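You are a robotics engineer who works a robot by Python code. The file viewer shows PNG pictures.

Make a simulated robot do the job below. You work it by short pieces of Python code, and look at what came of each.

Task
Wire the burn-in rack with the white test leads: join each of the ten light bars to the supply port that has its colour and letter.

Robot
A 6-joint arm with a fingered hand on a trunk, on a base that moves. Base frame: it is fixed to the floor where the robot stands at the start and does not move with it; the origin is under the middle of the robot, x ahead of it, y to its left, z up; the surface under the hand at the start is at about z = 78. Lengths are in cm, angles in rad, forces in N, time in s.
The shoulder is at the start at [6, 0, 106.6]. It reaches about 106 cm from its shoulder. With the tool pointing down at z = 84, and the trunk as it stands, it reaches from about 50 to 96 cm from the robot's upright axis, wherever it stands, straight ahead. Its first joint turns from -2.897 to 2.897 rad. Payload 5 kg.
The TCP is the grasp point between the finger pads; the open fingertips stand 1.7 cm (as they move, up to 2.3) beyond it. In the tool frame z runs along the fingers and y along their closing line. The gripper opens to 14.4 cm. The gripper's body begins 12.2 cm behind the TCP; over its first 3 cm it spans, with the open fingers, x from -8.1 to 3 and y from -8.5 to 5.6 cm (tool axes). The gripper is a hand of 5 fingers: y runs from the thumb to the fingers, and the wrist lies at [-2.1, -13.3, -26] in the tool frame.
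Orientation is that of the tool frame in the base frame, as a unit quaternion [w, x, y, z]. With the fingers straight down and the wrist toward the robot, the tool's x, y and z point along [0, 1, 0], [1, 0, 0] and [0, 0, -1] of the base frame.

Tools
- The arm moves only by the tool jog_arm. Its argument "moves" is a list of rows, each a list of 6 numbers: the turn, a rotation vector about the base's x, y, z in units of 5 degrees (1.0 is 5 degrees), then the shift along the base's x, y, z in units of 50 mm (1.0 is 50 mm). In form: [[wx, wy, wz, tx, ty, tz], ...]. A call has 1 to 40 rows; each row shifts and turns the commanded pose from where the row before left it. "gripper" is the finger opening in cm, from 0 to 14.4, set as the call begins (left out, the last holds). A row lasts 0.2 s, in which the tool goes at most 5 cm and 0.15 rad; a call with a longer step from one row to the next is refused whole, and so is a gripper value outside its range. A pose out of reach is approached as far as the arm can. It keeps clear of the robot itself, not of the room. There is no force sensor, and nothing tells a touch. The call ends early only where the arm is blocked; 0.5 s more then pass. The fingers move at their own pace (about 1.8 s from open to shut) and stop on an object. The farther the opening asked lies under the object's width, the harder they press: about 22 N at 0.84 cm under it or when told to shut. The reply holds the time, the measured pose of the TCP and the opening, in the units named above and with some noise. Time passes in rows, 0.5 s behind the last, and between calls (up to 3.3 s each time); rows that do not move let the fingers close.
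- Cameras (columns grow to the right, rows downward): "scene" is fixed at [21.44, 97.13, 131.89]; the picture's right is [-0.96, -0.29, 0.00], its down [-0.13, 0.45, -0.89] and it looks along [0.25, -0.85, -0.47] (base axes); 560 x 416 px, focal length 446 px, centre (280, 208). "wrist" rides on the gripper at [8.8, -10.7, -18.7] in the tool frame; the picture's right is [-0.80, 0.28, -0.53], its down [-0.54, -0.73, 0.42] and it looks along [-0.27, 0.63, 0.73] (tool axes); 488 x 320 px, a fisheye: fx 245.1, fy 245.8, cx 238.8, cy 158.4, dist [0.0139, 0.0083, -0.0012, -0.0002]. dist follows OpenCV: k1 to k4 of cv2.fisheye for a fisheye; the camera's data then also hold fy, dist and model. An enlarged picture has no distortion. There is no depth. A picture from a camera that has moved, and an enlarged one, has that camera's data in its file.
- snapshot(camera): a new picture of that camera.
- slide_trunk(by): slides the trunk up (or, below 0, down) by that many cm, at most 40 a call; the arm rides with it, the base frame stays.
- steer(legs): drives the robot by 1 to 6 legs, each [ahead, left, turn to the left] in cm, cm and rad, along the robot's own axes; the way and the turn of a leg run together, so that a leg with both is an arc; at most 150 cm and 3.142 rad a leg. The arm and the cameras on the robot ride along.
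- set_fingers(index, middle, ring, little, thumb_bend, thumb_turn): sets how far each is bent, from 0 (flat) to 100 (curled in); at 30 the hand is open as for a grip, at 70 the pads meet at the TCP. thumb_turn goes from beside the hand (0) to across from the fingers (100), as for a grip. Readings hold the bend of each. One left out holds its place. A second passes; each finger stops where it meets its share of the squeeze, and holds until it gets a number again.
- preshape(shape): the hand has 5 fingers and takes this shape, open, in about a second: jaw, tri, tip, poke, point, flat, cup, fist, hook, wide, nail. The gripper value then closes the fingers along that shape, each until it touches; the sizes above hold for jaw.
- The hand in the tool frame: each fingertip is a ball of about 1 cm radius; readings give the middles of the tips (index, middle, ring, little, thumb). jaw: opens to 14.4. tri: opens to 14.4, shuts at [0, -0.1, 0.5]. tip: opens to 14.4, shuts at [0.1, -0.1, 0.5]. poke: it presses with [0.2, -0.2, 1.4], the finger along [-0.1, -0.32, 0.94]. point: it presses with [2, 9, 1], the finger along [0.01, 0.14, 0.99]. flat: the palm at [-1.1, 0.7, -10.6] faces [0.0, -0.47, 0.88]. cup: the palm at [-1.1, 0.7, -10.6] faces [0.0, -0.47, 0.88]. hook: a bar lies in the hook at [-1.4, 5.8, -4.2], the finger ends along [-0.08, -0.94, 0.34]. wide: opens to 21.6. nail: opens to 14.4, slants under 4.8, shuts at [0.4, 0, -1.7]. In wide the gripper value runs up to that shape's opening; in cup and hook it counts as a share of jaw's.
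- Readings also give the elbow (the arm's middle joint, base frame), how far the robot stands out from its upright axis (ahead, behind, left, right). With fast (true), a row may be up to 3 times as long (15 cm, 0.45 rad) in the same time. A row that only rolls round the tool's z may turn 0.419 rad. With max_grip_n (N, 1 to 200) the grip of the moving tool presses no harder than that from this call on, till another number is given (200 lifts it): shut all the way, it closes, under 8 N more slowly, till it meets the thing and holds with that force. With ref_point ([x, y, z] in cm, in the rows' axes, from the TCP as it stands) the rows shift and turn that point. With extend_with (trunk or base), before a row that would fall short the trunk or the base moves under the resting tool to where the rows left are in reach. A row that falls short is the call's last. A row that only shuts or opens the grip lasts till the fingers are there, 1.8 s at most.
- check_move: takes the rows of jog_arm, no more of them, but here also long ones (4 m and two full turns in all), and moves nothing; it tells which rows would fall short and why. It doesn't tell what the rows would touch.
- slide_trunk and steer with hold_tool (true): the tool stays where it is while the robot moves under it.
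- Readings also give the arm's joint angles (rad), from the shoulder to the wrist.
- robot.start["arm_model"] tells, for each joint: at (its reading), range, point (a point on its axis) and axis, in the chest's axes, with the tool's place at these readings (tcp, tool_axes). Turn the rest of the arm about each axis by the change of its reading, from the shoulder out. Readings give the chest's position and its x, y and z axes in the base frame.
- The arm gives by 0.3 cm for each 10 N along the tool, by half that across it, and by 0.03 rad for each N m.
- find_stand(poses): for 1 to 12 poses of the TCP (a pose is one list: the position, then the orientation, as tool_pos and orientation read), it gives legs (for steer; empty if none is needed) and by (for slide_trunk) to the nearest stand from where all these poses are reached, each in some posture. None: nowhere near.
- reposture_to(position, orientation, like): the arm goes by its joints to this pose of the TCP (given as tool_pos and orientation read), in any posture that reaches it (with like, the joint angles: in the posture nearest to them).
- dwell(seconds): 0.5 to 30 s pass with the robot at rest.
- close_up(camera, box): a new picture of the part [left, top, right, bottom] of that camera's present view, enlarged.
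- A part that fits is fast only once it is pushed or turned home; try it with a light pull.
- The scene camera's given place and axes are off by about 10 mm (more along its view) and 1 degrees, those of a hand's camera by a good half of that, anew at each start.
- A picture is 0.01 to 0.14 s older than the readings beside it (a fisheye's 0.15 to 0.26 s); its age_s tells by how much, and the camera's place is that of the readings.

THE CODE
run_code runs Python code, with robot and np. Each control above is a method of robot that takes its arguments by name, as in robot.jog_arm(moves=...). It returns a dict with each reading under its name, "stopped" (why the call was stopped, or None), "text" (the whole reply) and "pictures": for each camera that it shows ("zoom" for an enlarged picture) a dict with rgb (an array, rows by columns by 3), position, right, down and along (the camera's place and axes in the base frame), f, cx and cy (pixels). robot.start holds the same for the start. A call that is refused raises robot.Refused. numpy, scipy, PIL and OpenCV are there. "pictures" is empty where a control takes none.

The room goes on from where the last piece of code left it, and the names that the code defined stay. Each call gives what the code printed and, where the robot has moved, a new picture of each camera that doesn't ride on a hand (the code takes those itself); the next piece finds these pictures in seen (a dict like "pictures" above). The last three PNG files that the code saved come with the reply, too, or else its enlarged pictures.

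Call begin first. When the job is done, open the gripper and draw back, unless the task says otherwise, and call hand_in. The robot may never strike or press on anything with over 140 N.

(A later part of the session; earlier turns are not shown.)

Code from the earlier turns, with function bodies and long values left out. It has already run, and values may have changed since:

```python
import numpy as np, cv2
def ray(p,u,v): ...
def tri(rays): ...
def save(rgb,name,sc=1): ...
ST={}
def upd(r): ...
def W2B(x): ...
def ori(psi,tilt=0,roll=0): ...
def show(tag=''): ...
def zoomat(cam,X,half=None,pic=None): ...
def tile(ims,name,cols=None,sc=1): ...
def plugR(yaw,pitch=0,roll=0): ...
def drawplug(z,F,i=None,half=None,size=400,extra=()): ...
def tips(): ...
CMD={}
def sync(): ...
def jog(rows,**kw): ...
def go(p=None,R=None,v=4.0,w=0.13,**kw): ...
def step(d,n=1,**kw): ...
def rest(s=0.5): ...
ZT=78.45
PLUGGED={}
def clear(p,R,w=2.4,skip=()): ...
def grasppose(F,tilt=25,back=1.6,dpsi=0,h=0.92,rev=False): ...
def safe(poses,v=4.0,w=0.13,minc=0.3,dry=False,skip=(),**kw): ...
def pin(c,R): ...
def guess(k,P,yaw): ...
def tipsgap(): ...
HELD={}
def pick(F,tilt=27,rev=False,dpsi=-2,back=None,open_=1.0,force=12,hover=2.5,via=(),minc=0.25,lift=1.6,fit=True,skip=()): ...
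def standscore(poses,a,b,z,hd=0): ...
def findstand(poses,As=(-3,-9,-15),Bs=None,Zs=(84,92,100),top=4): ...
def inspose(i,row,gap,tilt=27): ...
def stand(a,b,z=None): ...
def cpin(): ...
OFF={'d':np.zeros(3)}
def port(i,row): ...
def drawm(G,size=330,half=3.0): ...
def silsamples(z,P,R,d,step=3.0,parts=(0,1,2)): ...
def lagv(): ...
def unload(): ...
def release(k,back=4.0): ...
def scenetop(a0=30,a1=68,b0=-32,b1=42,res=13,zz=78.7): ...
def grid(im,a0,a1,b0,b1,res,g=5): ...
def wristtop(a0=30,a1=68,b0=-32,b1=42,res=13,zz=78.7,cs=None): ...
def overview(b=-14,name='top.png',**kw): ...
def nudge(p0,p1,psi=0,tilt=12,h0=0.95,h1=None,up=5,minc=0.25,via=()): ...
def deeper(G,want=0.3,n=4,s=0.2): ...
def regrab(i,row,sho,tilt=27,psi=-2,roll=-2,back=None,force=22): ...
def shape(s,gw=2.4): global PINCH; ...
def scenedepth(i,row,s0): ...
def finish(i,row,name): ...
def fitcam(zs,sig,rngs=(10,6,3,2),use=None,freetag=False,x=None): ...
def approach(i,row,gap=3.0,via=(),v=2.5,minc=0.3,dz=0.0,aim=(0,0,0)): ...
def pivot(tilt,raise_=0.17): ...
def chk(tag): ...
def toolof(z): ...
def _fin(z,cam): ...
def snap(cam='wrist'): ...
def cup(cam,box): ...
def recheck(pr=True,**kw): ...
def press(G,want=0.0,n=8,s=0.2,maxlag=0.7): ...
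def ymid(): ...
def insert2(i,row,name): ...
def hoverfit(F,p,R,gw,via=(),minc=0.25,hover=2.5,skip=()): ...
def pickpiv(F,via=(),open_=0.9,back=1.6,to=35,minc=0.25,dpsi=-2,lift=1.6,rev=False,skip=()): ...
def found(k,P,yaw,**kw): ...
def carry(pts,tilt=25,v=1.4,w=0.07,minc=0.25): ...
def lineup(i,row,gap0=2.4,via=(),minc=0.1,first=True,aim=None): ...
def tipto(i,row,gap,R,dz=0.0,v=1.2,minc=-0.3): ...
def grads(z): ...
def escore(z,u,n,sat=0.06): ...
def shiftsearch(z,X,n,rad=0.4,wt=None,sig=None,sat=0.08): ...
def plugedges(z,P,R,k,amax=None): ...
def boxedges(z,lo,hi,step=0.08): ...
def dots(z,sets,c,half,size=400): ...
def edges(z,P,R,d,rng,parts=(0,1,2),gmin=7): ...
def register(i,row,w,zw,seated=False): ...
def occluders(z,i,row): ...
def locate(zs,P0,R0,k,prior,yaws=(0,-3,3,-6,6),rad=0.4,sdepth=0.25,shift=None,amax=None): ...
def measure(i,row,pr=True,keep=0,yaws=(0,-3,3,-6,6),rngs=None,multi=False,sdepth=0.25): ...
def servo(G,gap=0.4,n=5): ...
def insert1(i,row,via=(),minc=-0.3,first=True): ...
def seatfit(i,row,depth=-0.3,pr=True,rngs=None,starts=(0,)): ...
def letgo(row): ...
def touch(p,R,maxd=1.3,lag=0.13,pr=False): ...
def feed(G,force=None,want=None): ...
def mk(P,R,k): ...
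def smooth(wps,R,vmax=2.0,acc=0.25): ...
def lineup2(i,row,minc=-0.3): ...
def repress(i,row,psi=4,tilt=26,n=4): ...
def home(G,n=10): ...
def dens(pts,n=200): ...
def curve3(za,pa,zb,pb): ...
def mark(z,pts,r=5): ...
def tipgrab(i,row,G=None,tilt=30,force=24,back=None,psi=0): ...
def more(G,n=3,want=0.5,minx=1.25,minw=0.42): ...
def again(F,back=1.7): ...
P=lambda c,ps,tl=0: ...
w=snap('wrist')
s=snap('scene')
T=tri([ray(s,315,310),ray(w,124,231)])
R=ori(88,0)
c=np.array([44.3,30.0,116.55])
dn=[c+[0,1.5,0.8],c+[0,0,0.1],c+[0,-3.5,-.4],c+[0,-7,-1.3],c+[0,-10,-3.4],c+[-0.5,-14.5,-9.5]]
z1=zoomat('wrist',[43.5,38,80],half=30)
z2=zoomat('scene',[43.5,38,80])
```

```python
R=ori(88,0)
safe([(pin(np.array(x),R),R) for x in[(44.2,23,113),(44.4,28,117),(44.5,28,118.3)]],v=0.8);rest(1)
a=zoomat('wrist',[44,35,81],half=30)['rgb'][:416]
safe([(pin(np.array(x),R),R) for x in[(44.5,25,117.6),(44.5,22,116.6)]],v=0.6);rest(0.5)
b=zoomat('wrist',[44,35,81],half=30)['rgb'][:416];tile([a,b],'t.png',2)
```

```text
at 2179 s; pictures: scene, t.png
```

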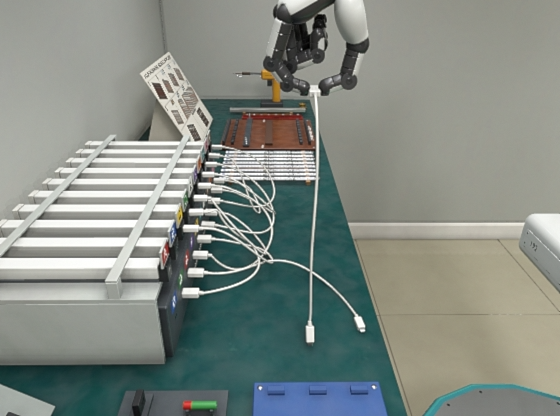

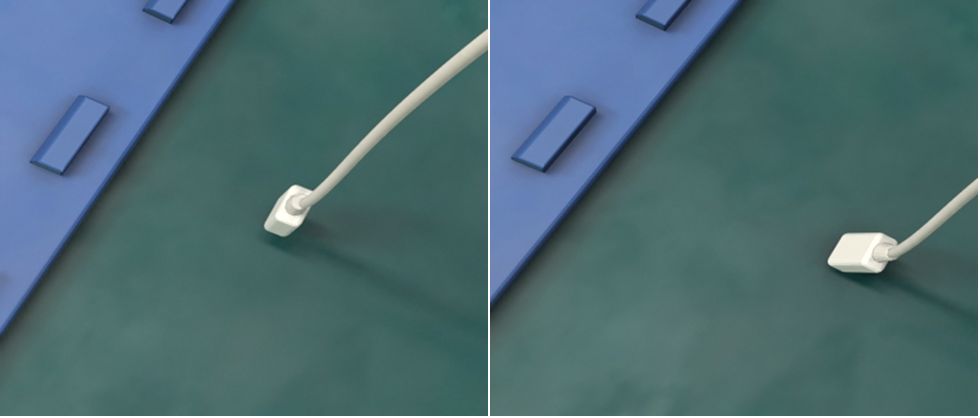

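```python
safe([(pin(np.array(x),R),R) for x in[(44.5,20.3,114.5),(44.3,17.5,111),(44,13.5,106)]],v=0.7);rest()
upd(robot.slide_trunk(by=-23,hold_tool=True));sync();print(ST['r']['grip_width'],W2B(ST['cp']))
save(scenetop(30,66,-14,42,res=13),'top.png')
R=ori(88,0);print(safe([P((42.5,3,96),88),P((41,-5,86),88),P((40.5,-7.5,79.4),88)],dry=True))
```

```text
1.06 [-13.734  25.901  88.14 ]
((2.35, 'table'), 0.7, np.float64(0.77))
at 2188 s; pictures: scene, top.png
```

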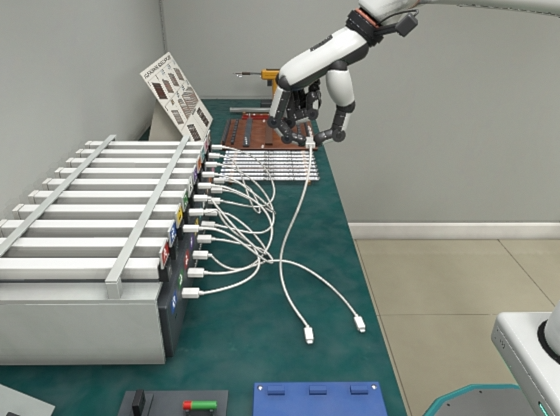

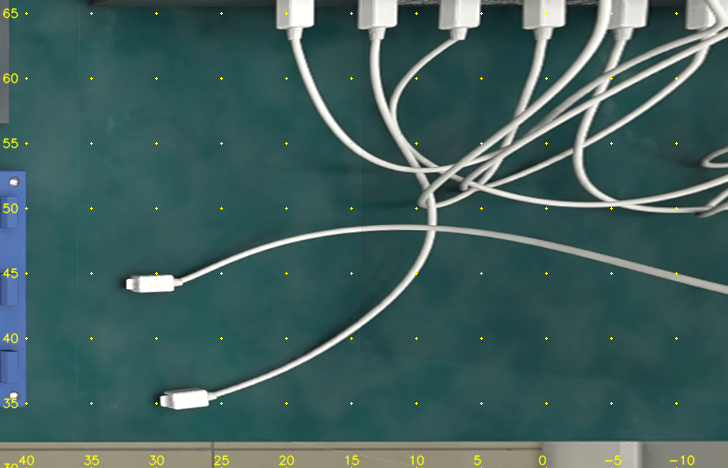

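```python
safe([P((42.5,3,97),88),P((41,-5.5,87),88),P((40.5,-8,81),88)],v=1.3);R=ori(88,0);go(pin((40.5,-8,ZT+0.85),R),R,v=0.5);rest()
jog([[0]*6]*2,gripper=2.5);step([0,0,1.2],2);step([0,0,3],2);HELD.clear()
safe([P((41,-6,93),70,5),P((42,-4,98),0,20)],v=3);rest()
F=found('A',(40.6,-9.6),-90,yaws=(0,-8,8));save(drawplug(F['z'],F,half=4),'t.png');save(scenetop(30,66,-14,42,res=13),'top.png')
p,R=grasppose(F,26,back=1.55,h=0.75,dpsi=-2)
P2=[(p,R),P((42,-4,88),-75,25),P((45,8,94),-45,25),P((50,28,92),0,25),inspose(0,'A',0)]
findstand(P2,As=(-5,-9,-14),Bs=(20,26,32,38),Zs=(84,88,92),top=5);print(standscore(P2,-13.7,25.9,88))
```

```text
A scene [40.23 -9.81 78.95] [-89.4  -0.   -0. ] inl [62] [94] [0.76]
  stand -14 32 88 [0.57 0.72 1.24]
  stand -9 26 84 [0.57 0.69 1.38]
  stand -14 26 88 [0.57 0.69 1.34]
  stand -14 38 88 [0.57 0.69 1.15]
  stand -14 32 92 [0.57 0.66 1.18]
(0.5684340380278887, 0.6843403802788868, np.float64(1.3419706683986843))
at 2204 s; pictures: scene, t.png, top.png
```

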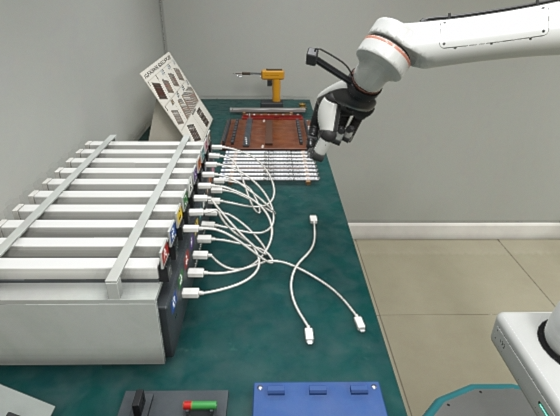

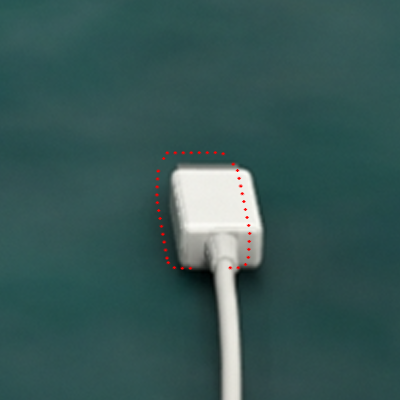

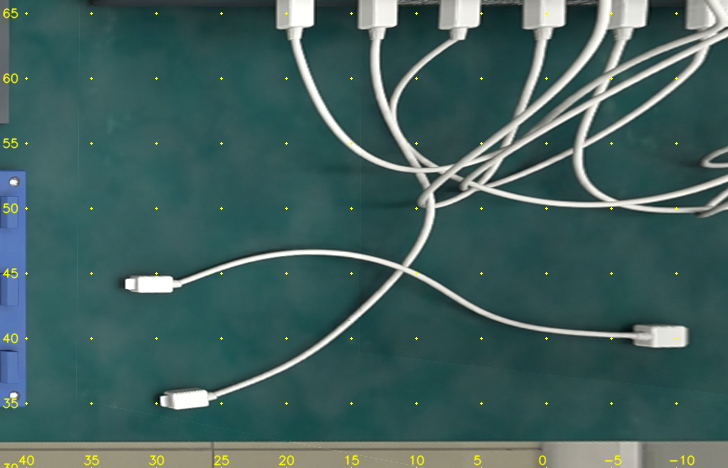

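```python
via=[P((42,-4,97),-50,25),P((40.5,-7.5,88),-88,26)]
G=pick(F,tilt=26,dpsi=-2,open_=0.9,via=via);save(drawplug(G['z'],G),'t.png');show()
```

```text
A wrist [40.65 -9.3  78.95] [-88.2  -0.    0. ] inl [136] [217] [0.52]
touch (h,lag) [(0.69, 0.06), (0.68, 0.16), (0.67, 0.26)]
in hand [ 1.66  0.1  -0.12] [  1.7 -29.8   0.8] inl [143] w 1.06
 t 2216.5 p [40.66 -8.3  78.65] ang [-90.3  26.1  -0.1] w 1.06 J [ 0.32  0.7   1.26 -1.31  2.15  2.29] stop None
at 2217 s; pictures: scene, t.png
```

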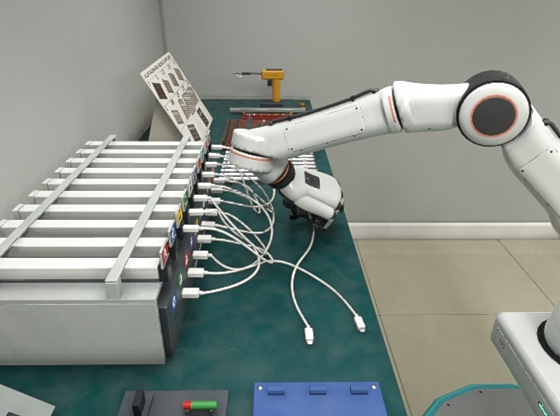

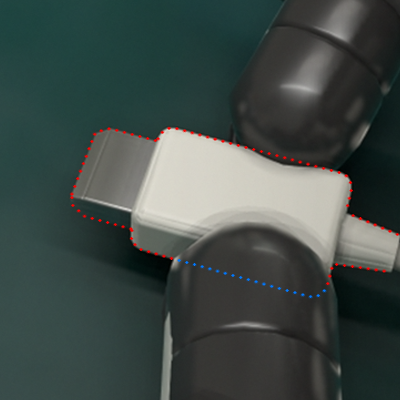

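```python
pts=[((41,-4,88),-80),((43,7,96),-55),((47,20,97),-25),((51,31,92),0),((55.5,32,86),5)]
print(safe([P(c,ps,27) for c,ps in pts]+[inspose(0,'A',0)],dry=True))
G=carry(pts,tilt=27,v=1.3,w=0.05);G=measure(0,'A');tile(drawm(G,280,2.4),'t.png',4)
```

```text
((0.29, 'A1'), 0.68, np.float64(1.26))
in hand [ 1.73  0.04 -0.2 ] [ -0.5 -28.2  -0.1] inl [150] w 1.08
tip [-7.13  1.19  2.28] ang [ 4. -2. -0.] sc (0.88, 0.85) [103, 86] reg 0.62 [-0.04  0.17 -0.17] hand [ 1.71  0.13 -0.05] w 1.08
at 2227 s; pictures: scene, t.png
```

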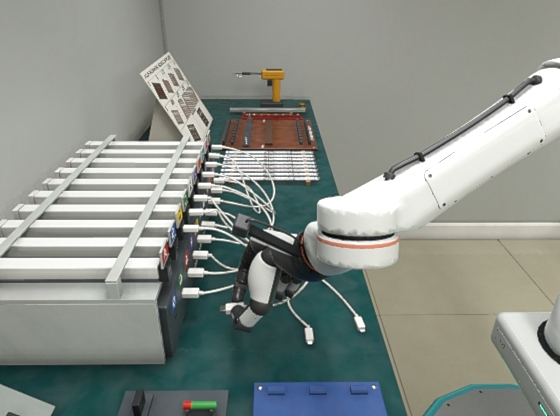

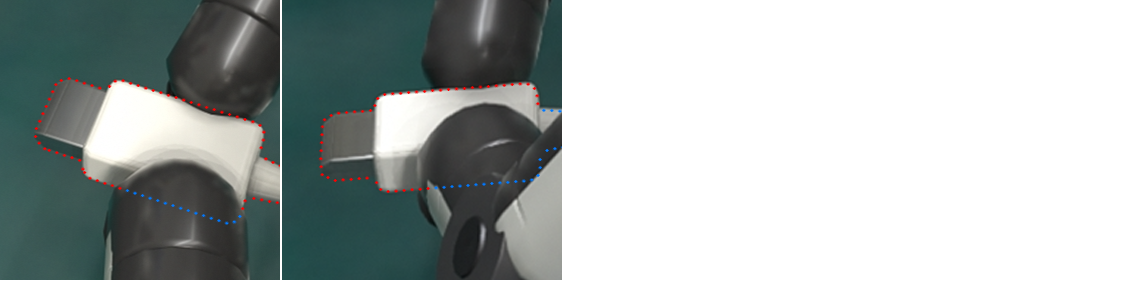

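```python
G=lineup2(0,'A');tile(drawm(G,480,3.2),'t2.png',2)
```

```text
tip [-1.5  -0.19  0.16] ang [ 1. -0. -1.] sc (0.85, 0.94) [103, 86] reg 450 [-0.04 -0.01 -0.01] hand [ 1.71  0.12 -0.08] w 1.08
tip [-0.49  0.08  0.02] ang [ 4. -0. -0.] sc (0.79, 0.76) [111, 53] reg 414 [-0.16  0.08 -0.03] hand [ 1.68  0.13 -0.06] w 1.09
tip [-0.43  0.05  0.02] ang [ 4. -0. -0.] sc (0.84, 0.77) [119, 51] reg 413 [-0.01  0.05  0.03] hand [ 1.68  0.14 -0.05] w 1.09
at 2232 s; pictures: scene, t.png, t2.png
```

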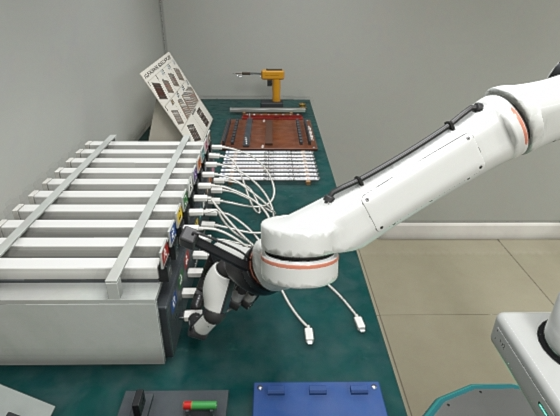

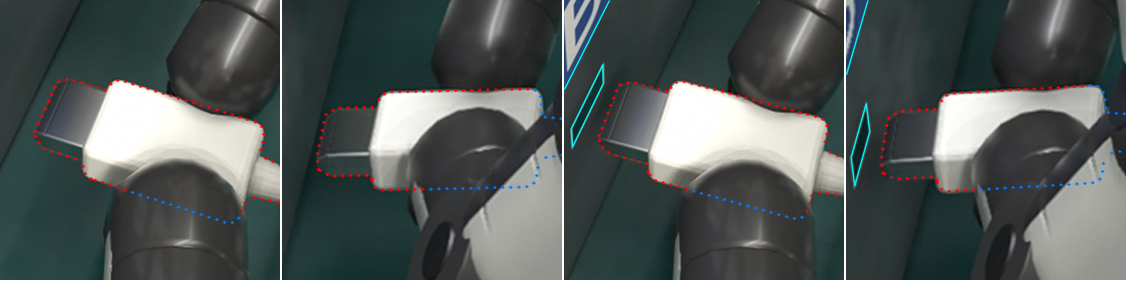

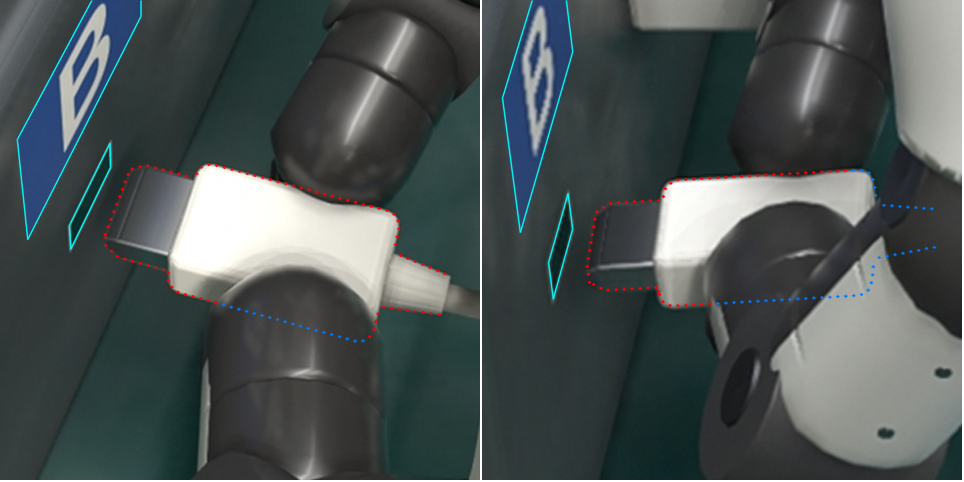

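```python
tipw=G['P']+G['R']@[0.9,0,0]-OFF['d'];dR=plugR(-3);go(tipw+dR@(CMD['p']-tipw)+[0,-0.04,0],dR@CMD['R'],v=0.5,w=0.03);rest()
G=servo(measure(0,'A',keep=0.7,yaws=(0,-2,2),sdepth=0.1));ims=drawm(G,280,2.4)
if max(abs(G['tip'][1]),abs(G['tip'][2]))<0.08 and min(G['sc'])>0.6: G=feed(G);ims+=drawm(G,280,2.4)
tile(ims,'t.png',4)
```

```text
tip [-0.48  0.12 -0.05] ang [ 2. -0.  0.] sc (0.8, 0.7) [103, 45] reg 412 [-0.01  0.01  0.02] hand [ 1.68  0.13 -0.07] w 1.09
tip [-0.37 -0.03  0.04] ang [ 2. -0.  0.] sc (0.83, 0.71) [107, 34] reg 407 [-0.1   0.12 -0.02] hand [ 1.68  0.13 -0.07] w 1.09
feed (-0.20 tip[0.3  0.08 0.02] [ 4. -0.  1.] 1.55 (0.75, 0.77)) (-0.14 tip[0.35 0.23 0.14] [ 5. -0.  2.] 1.50 (0.83, 0.78)) (-0.12 tip[0.47 0.18 0.15] [ 5. -1.  1.] 1.45 (0.71, 0.78)) w 1.12
at 2241 s; pictures: scene, t.png
```

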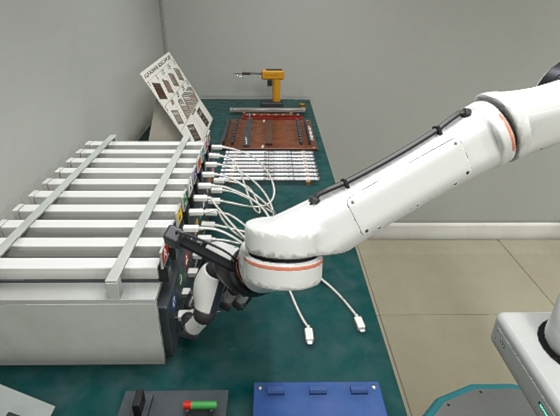

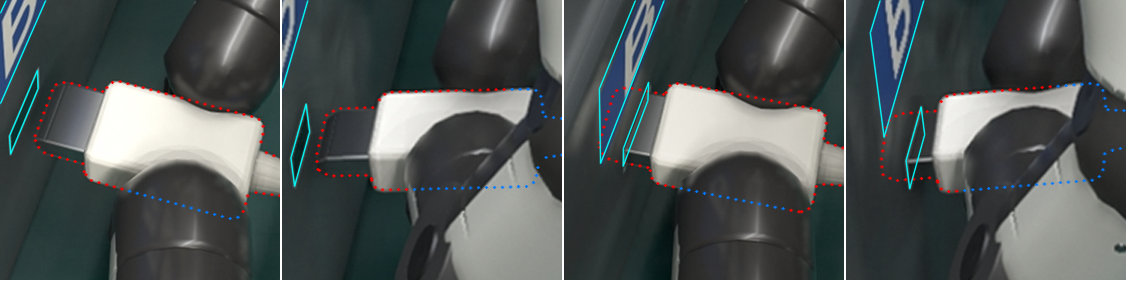

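```python
step([0.03,0.17,0],2);rest();G=insert2(0,'A','L9')
```

```text
seat: sho -0.14 ang [ 1.5 -1.7 -1.2] sc 0.95 [91, 91] reg 397 hand [ 4.95  0.   -3.88]
centre [-0.31  0.06  0.13] [-0.08 -0.03 -0.  ] w 1.4 1.25
seat: sho -0.12 ang [ 1.1 -3.7 -1. ] sc 0.73 [54, 34] reg 0.81 hand [ 1.77 -0.07  0.11]
push (lag shoulder yaw pitch inl) (-0.30 -0.11 1 -0 [62, 41]) (-0.38 -0.01 2 0 [60, 30]) (-0.49 0.01 1 -1 [57, 32]) hand [ 1.67 -0.06  0.13]
seat: sho -0.0 ang [ 0.8 -0.2 -0.5] sc 0.99 [89, 73] reg 419 hand [ 5.29  0.15 -5.24]
neighbour -0.05 [ 2.9  0.9 -1.4] [84, 93]
at 2266 s; pictures: scene, t.png
```

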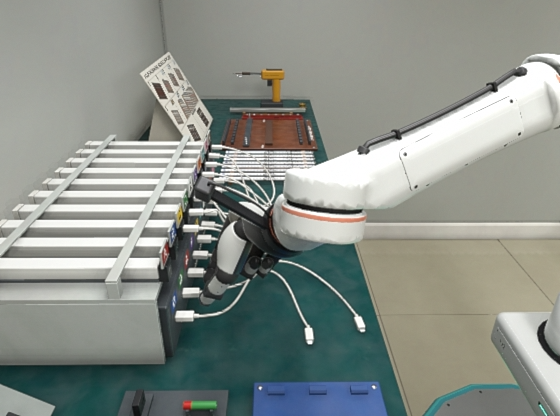

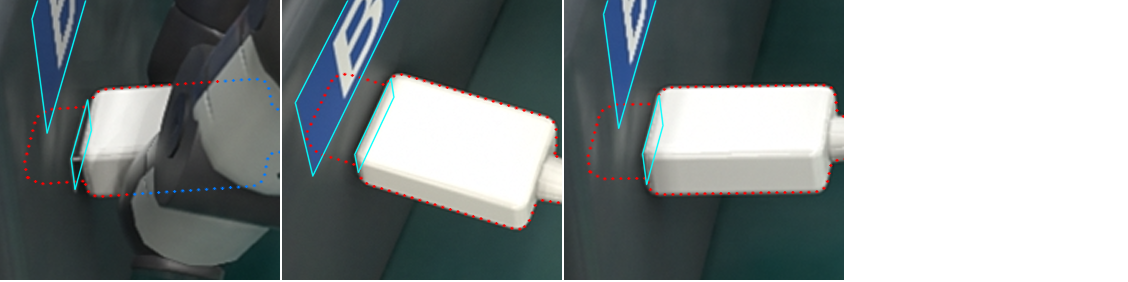

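```python
R=ori(0,28);safe([(pin(port(1,'A')+[-6.5,0,4.5],R),R)],v=2,minc=0.1);rest()
X=port(1,'A');print([clear(pin(X+[-1.85,0,0],ori(4,tl,-2)),ori(4,tl,-2),2.5,('A1',)) for tl in(26,30,34)])
G=repress(1,'A',psi=4,tilt=29);tile(drawm(G,400,2.2),'t.png',2)
```

```text
[(0.17, 'C2'), (0.68, 'A0'), (0.64, 'A0')]
seat: sho -0.05 ang [ 3.1  1.1 -0.3] sc 0.94 [92, 96] reg 603 hand [ 6.07 -0.3  -4.59]
centre [-0.41  0.06 -0.  ] [0.02 0.01 0.06] NOT HELD 1.03
at 2274 s; pictures: scene, t.png
```

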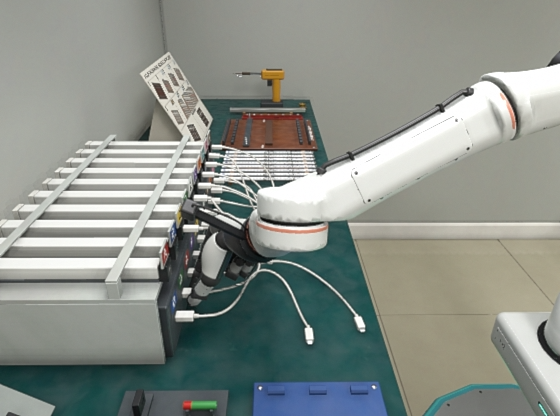

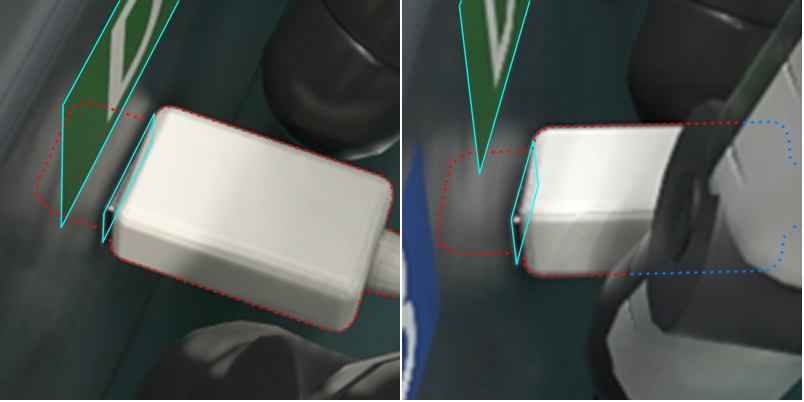

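```python
G=seatfit(1,'A',-0.05);tile(drawm(G,480,3.0),'t.png',2);print(ST['r']['grip_width'],tipsgap(),ST['r']['bend'],lagv())
print(np.round(tips(),2) if callable(tips) else '')
```

```text
seat: sho -0.05 ang [ 0.1  0.3 -1. ] sc 0.87 [68, 40] reg 426 hand [1.87 0.06 0.16]
1.03 3.39 [66.0, 99.0, 100.0, 100.0, 67.0, 100.0] [ 0.235 -0.235 -0.152]
[[63.84 23.47 82.79]
 [58.45 25.35 89.86]
 [55.84 25.58 89.55]
 [54.08 25.53 89.36]
 [63.5  26.85 82.92]]
at 2274 s; pictures: t.png
```

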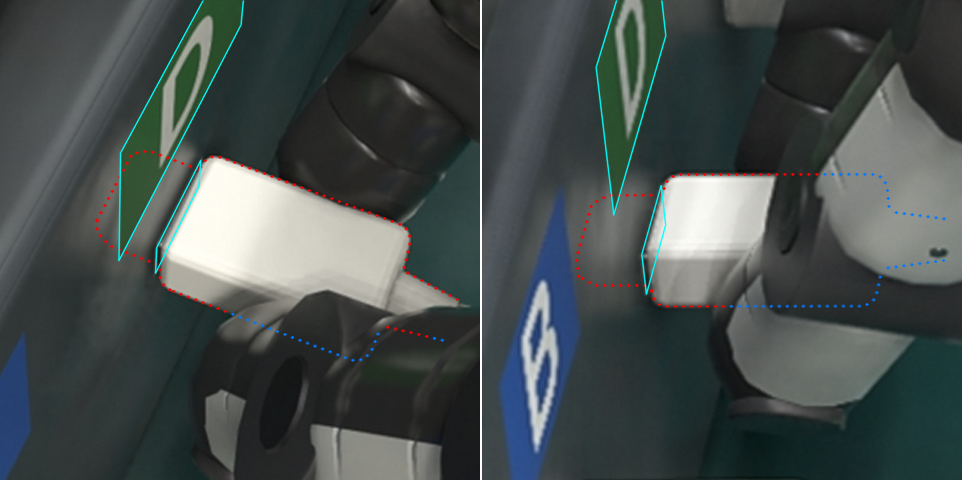

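```python
jog([[0]*6]*2,gripper=2.3);step([0,-0.03,0.25]);rest();jog([[0]*6]*3,gripper=0,max_grip_n=24);rest();print(ST['r']['grip_width'])
G=seatfit(1,'A',-0.05);G=home(G,n=4);G=finish(1,'A','L10');N=seatfit(0,'A',0);tile(drawm(G,400,2.2),'t.png',2)
t=open('lib23.py').read();t=t[t.rindex('def tipgrab'):t.index('def more')].replace('[back,-0.08,0.08]','[back,-0.08,-0.04]').replace('c+[0,0.1,-0.1]','c+[0,0.1,0]').replace('DIM[k][1]-0.45','DIM[k][1]-0.65').replace('DIM[k][1]-0.5','DIM[k][1]-0.7');exec(t);open('lib24.py','w').write(t)
```

```text
1.17
seat: sho -0.03 ang [ 4.  -1.5 -1.8] sc 0.78 [59, 34] reg 427 hand [1.95 0.01 0.02]
push (lag shoulder yaw pitch inl) (-0.12 -0.04 4 -1 [63, 29]) (-0.32 0.00 2 0 [56, 32]) (-0.46 0.03 0 0 [59, 19]) hand [1.91 0.01 0.05]
seat: sho 0.01 ang [-0.1  0.1  0.4] sc 0.99 [84, 87] reg 639 hand [ 5.61  0.05 -5.36]
neighbour -0.0 [ 0.1  1.  -1.6] [88, 106]
seat: sho -0.01 ang [ 0.7  0.1 -0.2] sc 1.0 [90, 92] reg 426 hand [ 5.64  5.85 -5.31]
at 2287 s; pictures: scene, t.png
```

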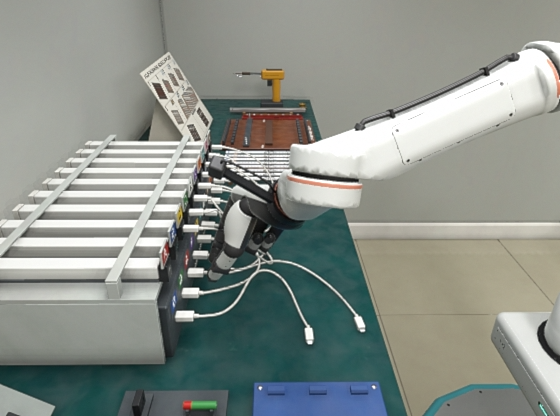

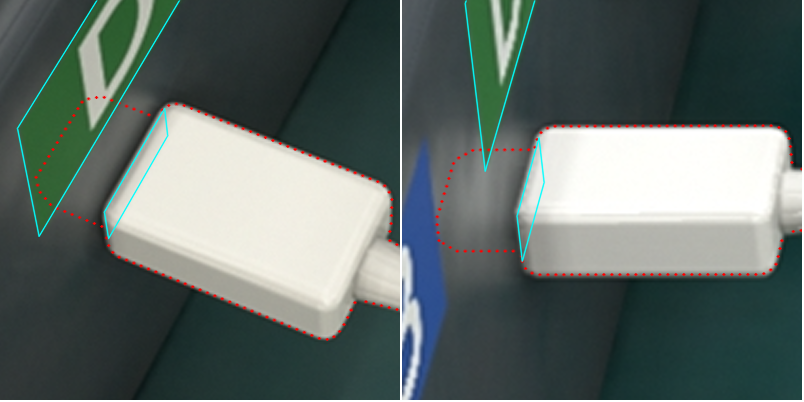

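```python
safe([P((50,26,100),10,18)]);shape('nail',2.2);safe([P((46,18,103),20,10)]);save(scenetop(30,66,-10,42,res=14),'top.png')
F=found('C',(44.2,31.8),90,yaws=(0,-8,8));save(drawplug(F['z'],F,half=4),'t.png')
p,R=grasppose(F,0,back=1.7,h=0.7,dpsi=-2);print(clear(p,R,2.2))
findstand([(p,R),P((47,27,88),45),P((55.5,26,93.5),12),P((63.9,25.3,93),1,0),P((62,25.3,97),1,0)],As=(-6,-9,-12),Bs=(14,20,26,32),Zs=(82,86,90))
```

```text
C scene [44.18 31.92 78.9 ] [90.4  0.   0. ] inl [108] [150] [0.9]
(2.1, 'table')
  stand -12 32 82 [0.38 0.34 0.56]
  stand -12 32 86 [0.38 0.34 0.44]
  stand -12 26 86 [0.37 0.34 0.44]
  stand -9 32 82 [0.35 0.32 0.57]
at 2294 s; pictures: scene, top.png, t.png
```

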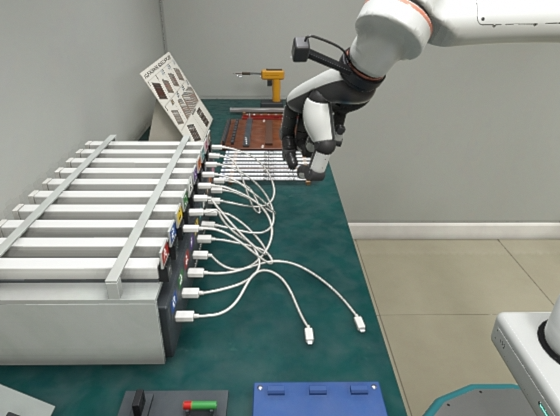

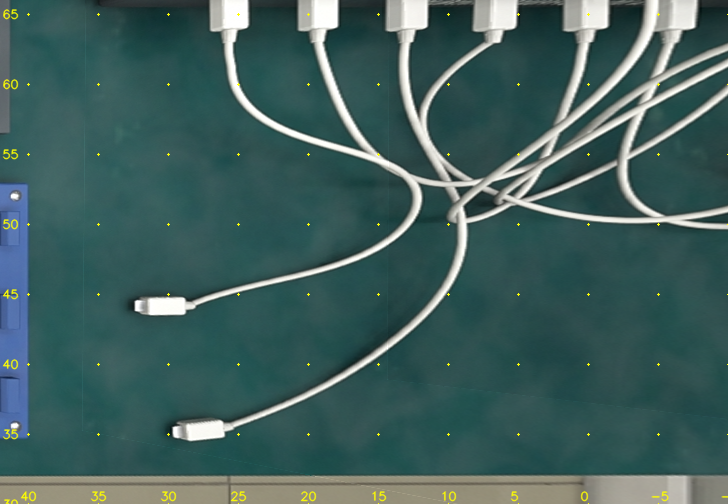

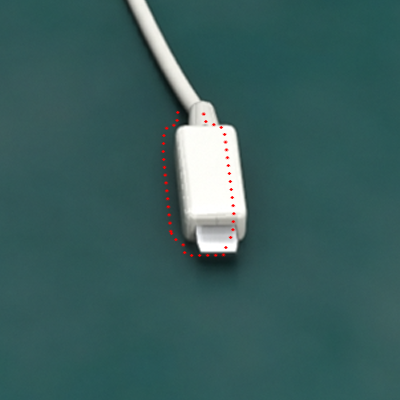

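```python
poses=[(p,R),P((47,27,88),45),P((55.5,26,93.5),12),P((63.9,25.3,93),1,0),P((62,25.3,97),1,0)]
for a in(-10,-13.7):
  for b in(18,26):
    for z in(84,90,96): print(a,b,z,[tuple(np.round(standscore([q],a,b,z),2)[1:].tolist()) for q in poses])
```

```text
-10 18 84 [(0.35, 0.56), (0.69, 1.32), (0.86, 2.0), (0.37, 2.5), (0.21, 2.66)]
-10 18 90 [(0.27, 0.39), (0.58, 1.19), (1.02, 1.84), (0.67, 2.19), (0.59, 2.28)]
-10 18 96 [(0.22, 0.25), (0.5, 1.05), (1.1, 1.69), (0.86, 2.0), (0.8, 2.07)]
-10 26 84 [(0.31, 0.5), (0.62, 1.19), (1.01, 1.86), (0.63, 2.23), (0.53, 2.33)]
-10 26 90 [(0.23, 0.31), (0.51, 1.05), (1.11, 1.7), (0.85, 2.01), (0.77, 2.09)]
-10 26 96 [(0.18, 0.12), (0.43, 0.92), (1.0, 1.56), (1.01, 1.85), (0.95, 1.91)]
-13.7 18 84 [(0.45, 0.55), (0.79, 1.31), (0.81, 2.05), (0, 0), (0, 0)]
-13.7 18 90 [(0.38, 0.39), (0.69, 1.18), (0.99, 1.88), (0, 0), (0.21, 2.62)]
-13.7 18 96 [(0.33, 0.25), (0.61, 1.05), (1.13, 1.73), (0.6, 2.14), (0.66, 2.19)]
-13.7 26 84 [(0.41, 0.5), (0.72, 1.18), (0.97, 1.9), (0, 0), (0, 0)]
-13.7 26 90 [(0.34, 0.32), (0.62, 1.05), (1.13, 1.74), (0.58, 2.16), (0.6, 2.23)]
-13.7 26 96 [(0.29, 0.14), (0.54, 0.92), (1.15, 1.6), (0.78, 1.96), (0.83, 2.01)]
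at 2294 s; pictures: none, as the robot has not moved
```

```python
stand(-10,26,85)
G=pickpiv(F,to=0,back=1.68,via=[P((45,28,95),62,6)]);save(drawplug(G['z'],G),'t.png');show()
```

```text
chest [-9.6 25.9 85.1]
 t 2296.6 p [ 46.34  17.97 101.18] ang [20.   9.9 -0.2] w 2.24 J [-0.06 -0.16  1.68 -1.05  1.54  0.96] stop None
C wrist [44.55 31.87 78.9 ] [90.6 -0.   0. ] inl [116] [175] [0.48]
touch (h,lag) [(0.64, 0.06), (0.7, 0.23), (0.69, 0.33)]
in hand [ 1.59 -0.03 -0.21] [ 2.5 -1.3 -0.4] inl [97] w 0.87
in hand [ 1.56 -0.07 -0.35] [ 2.1 -2.2 -0.5] inl [94] w 0.81
 t 2310.3 p [44.61 29.85 78.87] ang [88.4  0.4 -0.1] w 0.81 J [-0.06 -0.2   2.26 -0.24  0.51  0.04] stop None
at 2310 s; pictures: scene, t.png
```

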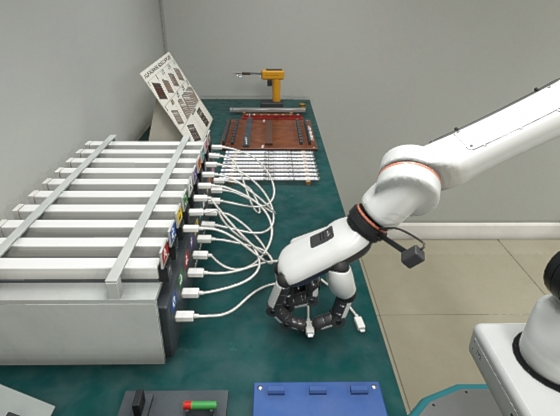

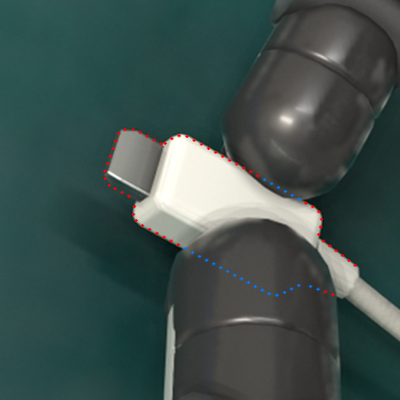

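```python
pts=[((45.5,29,86),70),((48,27.5,92),40),((52,26.3,94),20),((55.5,25.8,93.6),8)]
print(safe([P(c,ps) for c,ps in pts],dry=True))
G=carry(pts,tilt=0,v=1.1,w=0.05);G=measure(1,'C')
if ST['r']['grip_width']>0.6: G=lineup2(1,'C')
```

```text
((4.64, 'table'), 0.34, np.float64(0.6))
in hand [ 1.62 -0.04 -0.31] [ 3.5 -0.6 -0.2] inl [92] w 0.85
tip [-7.94  1.06  0.88] ang [13.  1.  1.] sc (0.8, 0.74) [60, 42] reg 459 [-0.35 -0.08 -0.  ] hand [ 1.72  0.1  -0.09] w 0.85
tip [-1.8   0.06  0.17] ang [2. 2. 0.] sc (0.78, 0.81) [68, 18] reg 0.9 [-0.34 -0.05 -0.02] hand [ 1.74  0.1  -0.06] w 0.85
tip [-0.42 -0.03 -0.01] ang [2. 1. 0.] sc (0.73, 0.79) [50, 25] reg 0.94 [-0.34  0.01 -0.08] hand [ 1.74  0.1  -0.07] w 0.85
at 2321 s; pictures: scene, t.png
```

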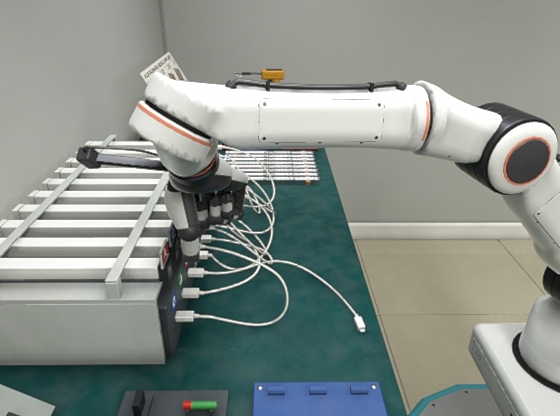

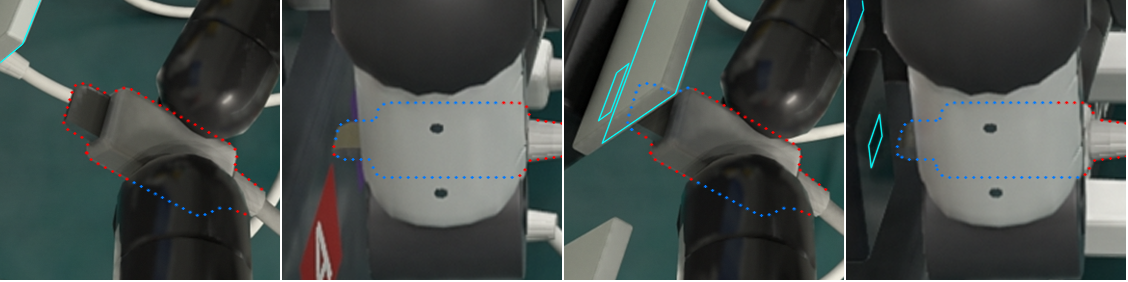

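```python
G=feed(G,force=23);ims=drawm(G,300,2.6)
if G['tip'][0]>0.2: G=more(G);ims+=drawm(G,300,2.6)
tile(ims,'t.png',4);G2=seatfit(1,'C',-0.15)
```

```text
feed (-0.12 tip[0.11 0.03 0.05] [3. 2. 0.] 1.63 (0.68, 0.77)) (-0.19 tip[0.23 0.03 0.01] [4. 2. 0.] 1.58 (0.61, 0.72)) (-0.10 tip[0.35 0.06 0.05] [4. 1. 0.] 1.47 (0.66, 0.71)) w 0.57
lag 0.09 tip[0.54 0.03 0.02] [4. 1. 1.] x 1.50 (0.64, 0.72) w 0.57
seat: sho -0.06 ang [15.7  8.1 -0.3] sc 0.66 [5, 18] reg 0.88 hand [ 1.51 -0.31 -0.32]
at 2327 s; pictures: scene, t.png
```

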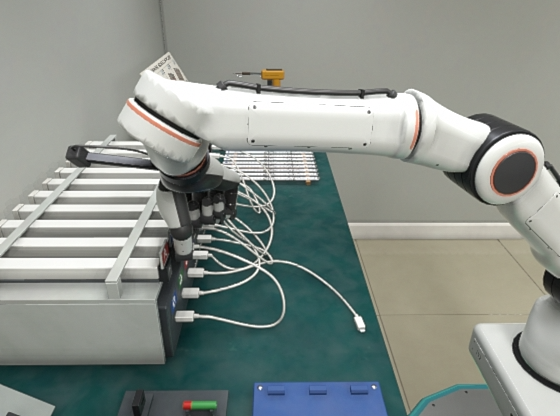

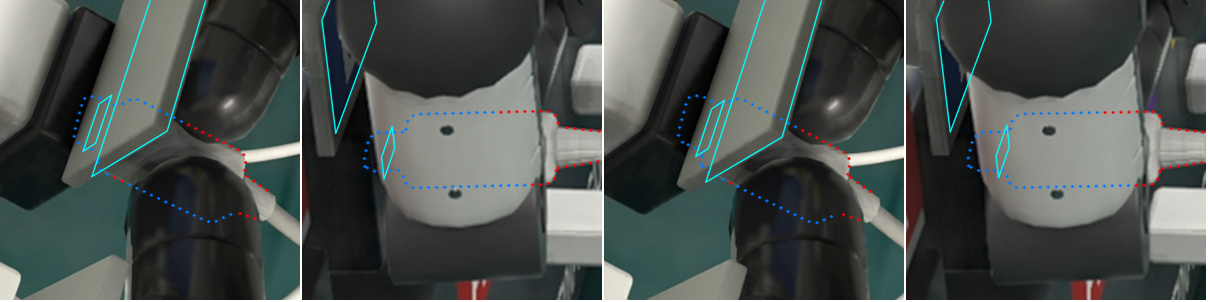

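```python
step([0.18,0.06,0],2);rest();step([0.12,0,0],2);rest();print(lagv(),ST['r']['grip_width']);letgo('C');G=seatfit(1,'C',-0.05);tile(drawm(G,400,2.2),'t.png',2);N=seatfit(2,'C',0)
```

```text
[-0.199 -0.12   0.276] 0.55
seat: sho 0.01 ang [-0.2  0.5 -0.6] sc 0.95 [69, 80] reg 623 hand [ 5.08  0.06 -6.22]
seat: sho 0.02 ang [0.3 0.5 0.6] sc 0.92 [83, 103] reg 655 hand [ 5.06 -5.91 -6.13]
at 2336 s; pictures: scene, t.png
```

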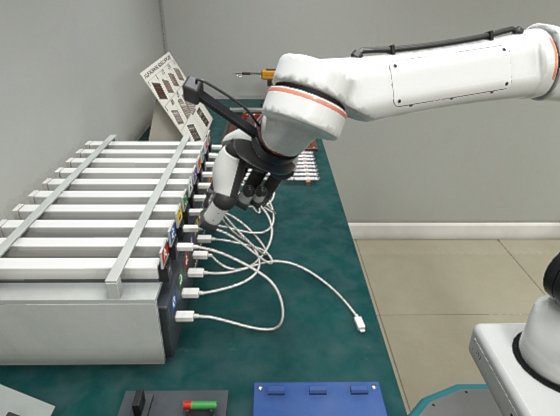

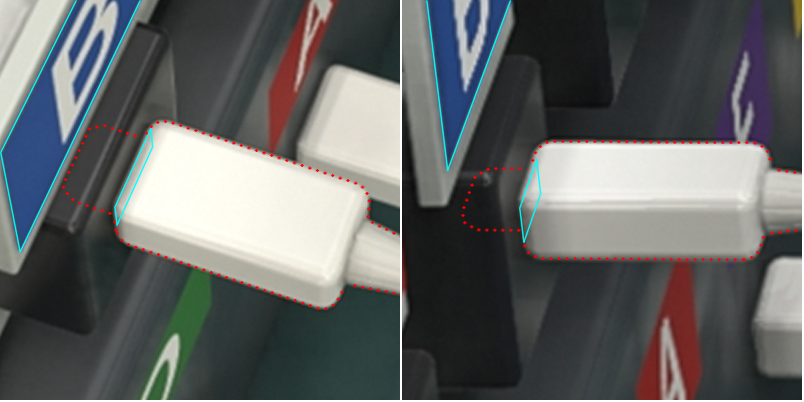

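```python
PLUGGED[('C',1)]='L9'
safe([P((48,20,103),15,12)]);save(scenetop(30,66,-10,42,res=14),'top.png')
F=found('C',(35.3,29.3),96,yaws=(0,-8,8));save(drawplug(F['z'],F,half=4),'t.png')
p,R=grasppose(F,0,back=1.7,h=0.7,dpsi=-2);print(clear(p,R,2.2))
poses=[(p,R),P((40,30,88),60),P((55.5,31.6,93.5),12),P((63.9,31.1,93),1,0),P((62,31.1,97),1,0)]
for a in(-12,-15,-18):
  for b in(24,34,44):
    print(a,b,[tuple(np.round(standscore([q],a,b,80),2)[1:].tolist()) for q in poses[:2]],[[float(np.round(standscore([q],a,b,z)[1],2)) for q in poses[3:]] for z in(86,94,102)])
```

```text
C scene [35.25 29.2  78.9 ] [96.1  0.   0. ] inl [124] [147] [0.72]
(2.1, 'table')
-12 24 [(0.21, 0.67), (0.55, 1.19)] [[0.0, 0.0], [0.71, 0.67], [0.89, 0.92]]
-12 34 [(0.25, 0.75), (0.51, 1.04)] [[0.62, 0.59], [0.89, 0.89], [1.04, 1.09]]
-12 44 [(0.37, 0.87), (0.54, 0.92)] [[0.7, 0.69], [0.94, 0.97], [1.09, 1.13]]
-15 24 [(0.29, 0.65), (0.62, 1.16)] [[0.0, 0.0], [0.24, 0.39], [0.64, 0.73]]
-15 34 [(0.32, 0.72), (0.58, 1.02)] [[0.0, 0.0], [0.64, 0.68], [0.83, 0.9]]
-15 44 [(0.43, 0.83), (0.61, 0.92)] [[0.0, 0.0], [0.71, 0.75], [0.89, 0.95]]
-18 24 [(0.36, 0.63), (0.7, 1.15)] [[0.0, 0.0], [0.0, 0.0], [0.0, 0.29]]
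-18 34 [(0.4, 0.69), (0.66, 1.01)] [[0.0, 0.0], [0.0, 0.0], [0.54, 0.65]]
-18 44 [(0.51, 0.81), (0.69, 0.92)] [[0.0, 0.0], [0.18, 0.38], [0.63, 0.72]]
at 2338 s; pictures: scene, top.png, t.png
```

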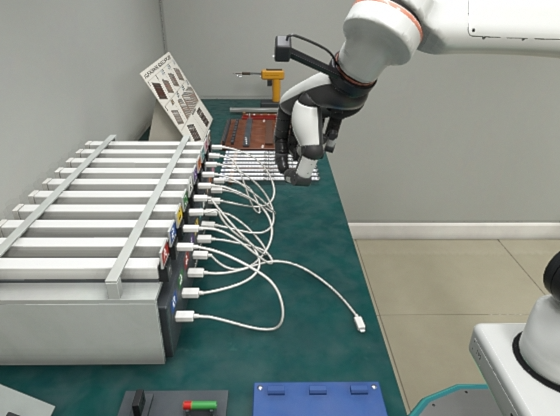

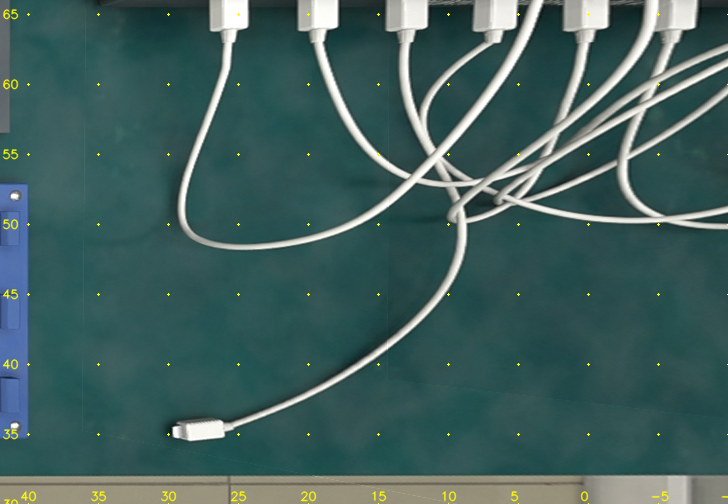

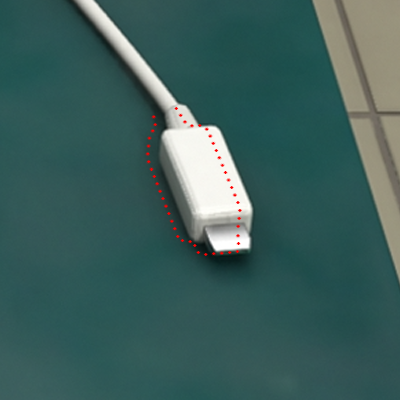

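```python
safe([P((46,28,100),20,8)]);stand(-15,40,82)
G=pickpiv(F,to=0,back=1.68,via=[P((40,28,93),62,5)]);save(drawplug(G['z'],G),'t.png');show()
```

```text
chest [-14.7  40.   82.3]
 t 2343.9 p [45.99 27.86 98.37] ang [19.9  7.9 -0.1] w 1.84 J [ 0.03  0.    1.51 -1.02  1.53  0.86] stop None
C wrist [35.76 29.16 78.9 ] [96.1 -0.   0. ] inl [114] [176] [0.51]
touch (h,lag) [(0.68, -0.01), (0.72, 0.14), (0.74, 0.27)]
in hand [ 1.76 -0.04 -0.27] [ 4.8 -0.7 -0.5] inl [95] w 0.74
in hand [ 1.72 -0.07 -0.38] [ 4.1 -1.8 -0.2] inl [88] w 0.75
 t 2357.0 p [35.82 27.12 78.92] ang [94.1  0.2 -0. ] w 0.75 J [ 0.46 -0.22  2.2   0.33  0.77 -1.08] stop None
at 2357 s; pictures: scene, t.png
```

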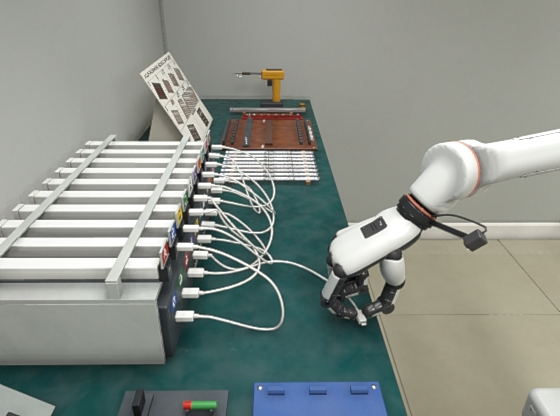

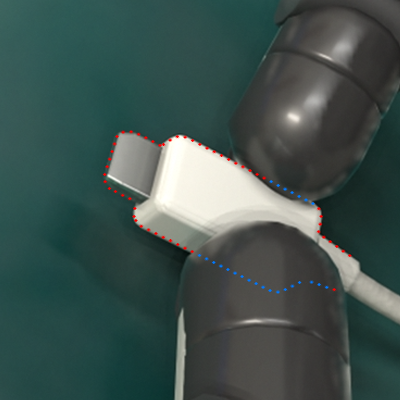

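```python
c=cpin();safe([P((38.8,27.5,c[2]),80)],v=0.8,w=0.05);rest()
F=guess('C',(39.0,29.2),85);G=again(F,1.62)
```

```text
C wrist [39.11 29.35 78.9 ] [80.7 -0.   0. ] inl [122] [178] [0.5]
C wrist [38.86 29.42 78.9 ] [80.6  0.   0. ] inl [108] [178] [0.41]
touch (h,lag) [(0.72, 0.14), (0.68, 0.21), (0.69, 0.33)]
in hand [ 1.59  0.03 -0.17] [ 2.7 -0.7 -0.4] inl [98] w 0.78
in hand [ 1.59  0.03 -0.2 ] [ 3.3 -0.  -0.6] inl [106] w 0.74
at 2376 s; pictures: scene, t.png
```

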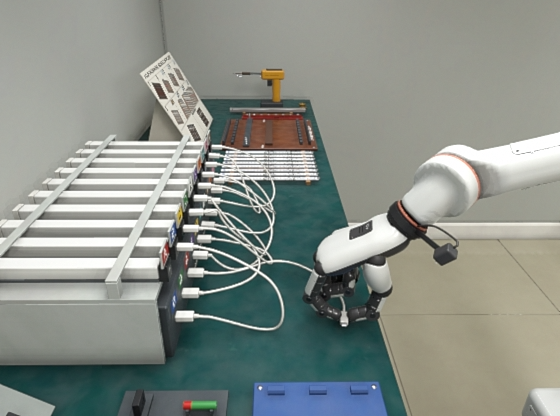

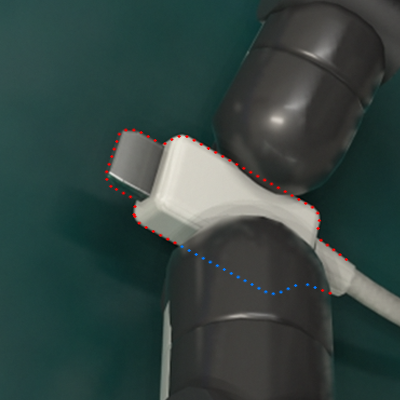

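```python
safe([P((39.5,27,83),76)],v=0.8);upd(robot.slide_trunk(by=12));sync();print(cpin(),W2B(ST['cp']),ST['r']['grip_width'])
pts=[((44,29,95.5),52),((50,31,95),25),((55.5,31.6,93.6),8)]
print(safe([P(c,ps) for c,ps in pts]+[P((63.9,31.1,93),1,0)],dry=True))
G=carry(pts,tilt=0,v=1.1,w=0.05);G=measure(0,'C');tile(drawm(G,280,2.4),'t.png',4);save(zoomat('scene',[52,24,86])['rgb'],'s.png')
```

```text
[39.382 27.054 94.81 ] [-14.723  39.978  93.9  ] 0.64
((0.44, 'rack'), 0.47, np.float64(0.68))
in hand [ 1.57  0.07 -0.27] [ 0.6  0.3 -0.5] inl [82] w 0.72
tip [-7.93  0.92  0.86] ang [9. 0. 0.] sc (0.75, 0.75) [79, 33] reg 0.97 [-0.22  0.01 -0.1 ] hand [ 1.63  0.18 -0.1 ] w 0.72
at 2386 s; pictures: scene, t.png, s.png
```

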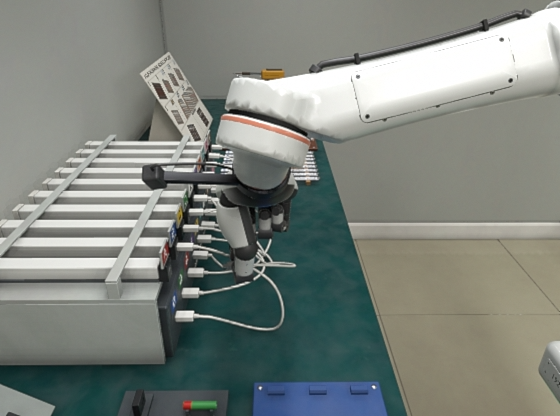

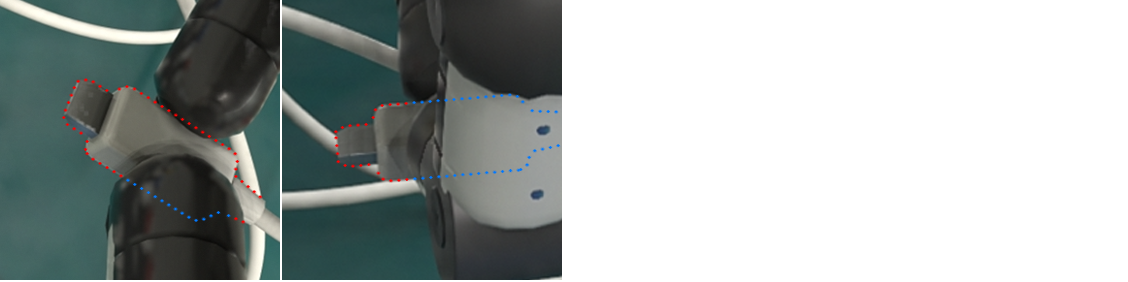

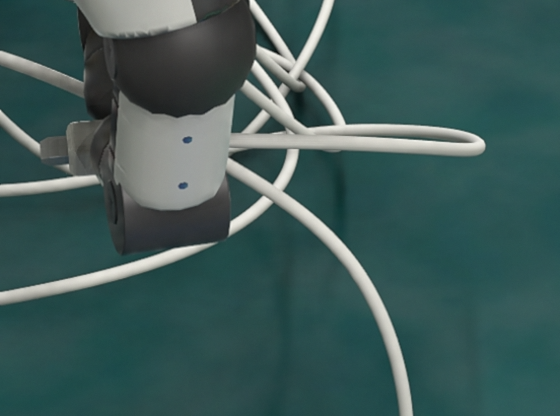

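```python
G=lineup2(0,'C');tile(drawm(G,480,3.2),'t2.png',2)
```

```text
tip [-1.93 -0.    0.18] ang [2. 2. 0.] sc (0.83, 0.59) [75, 18] reg 0.93 [-0.33  0.02 -0.07] hand [ 1.62  0.17 -0.1 ] w 0.72
tip [-0.33  0.01 -0.06] ang [3. 2. 0.] sc (0.8, 0.65) [52, 21] reg 0.93 [-0.34 -0.02 -0.03] hand [ 1.64  0.2  -0.06] w 0.72
tip [-0.44 -0.04  0.05] ang [3. 2. 0.] sc (0.81, 0.71) [53, 20] reg 0.93 [-0.33  0.02 -0.08] hand [ 1.61  0.16 -0.12] w 0.72
at 2391 s; pictures: scene, t.png, t2.png
```

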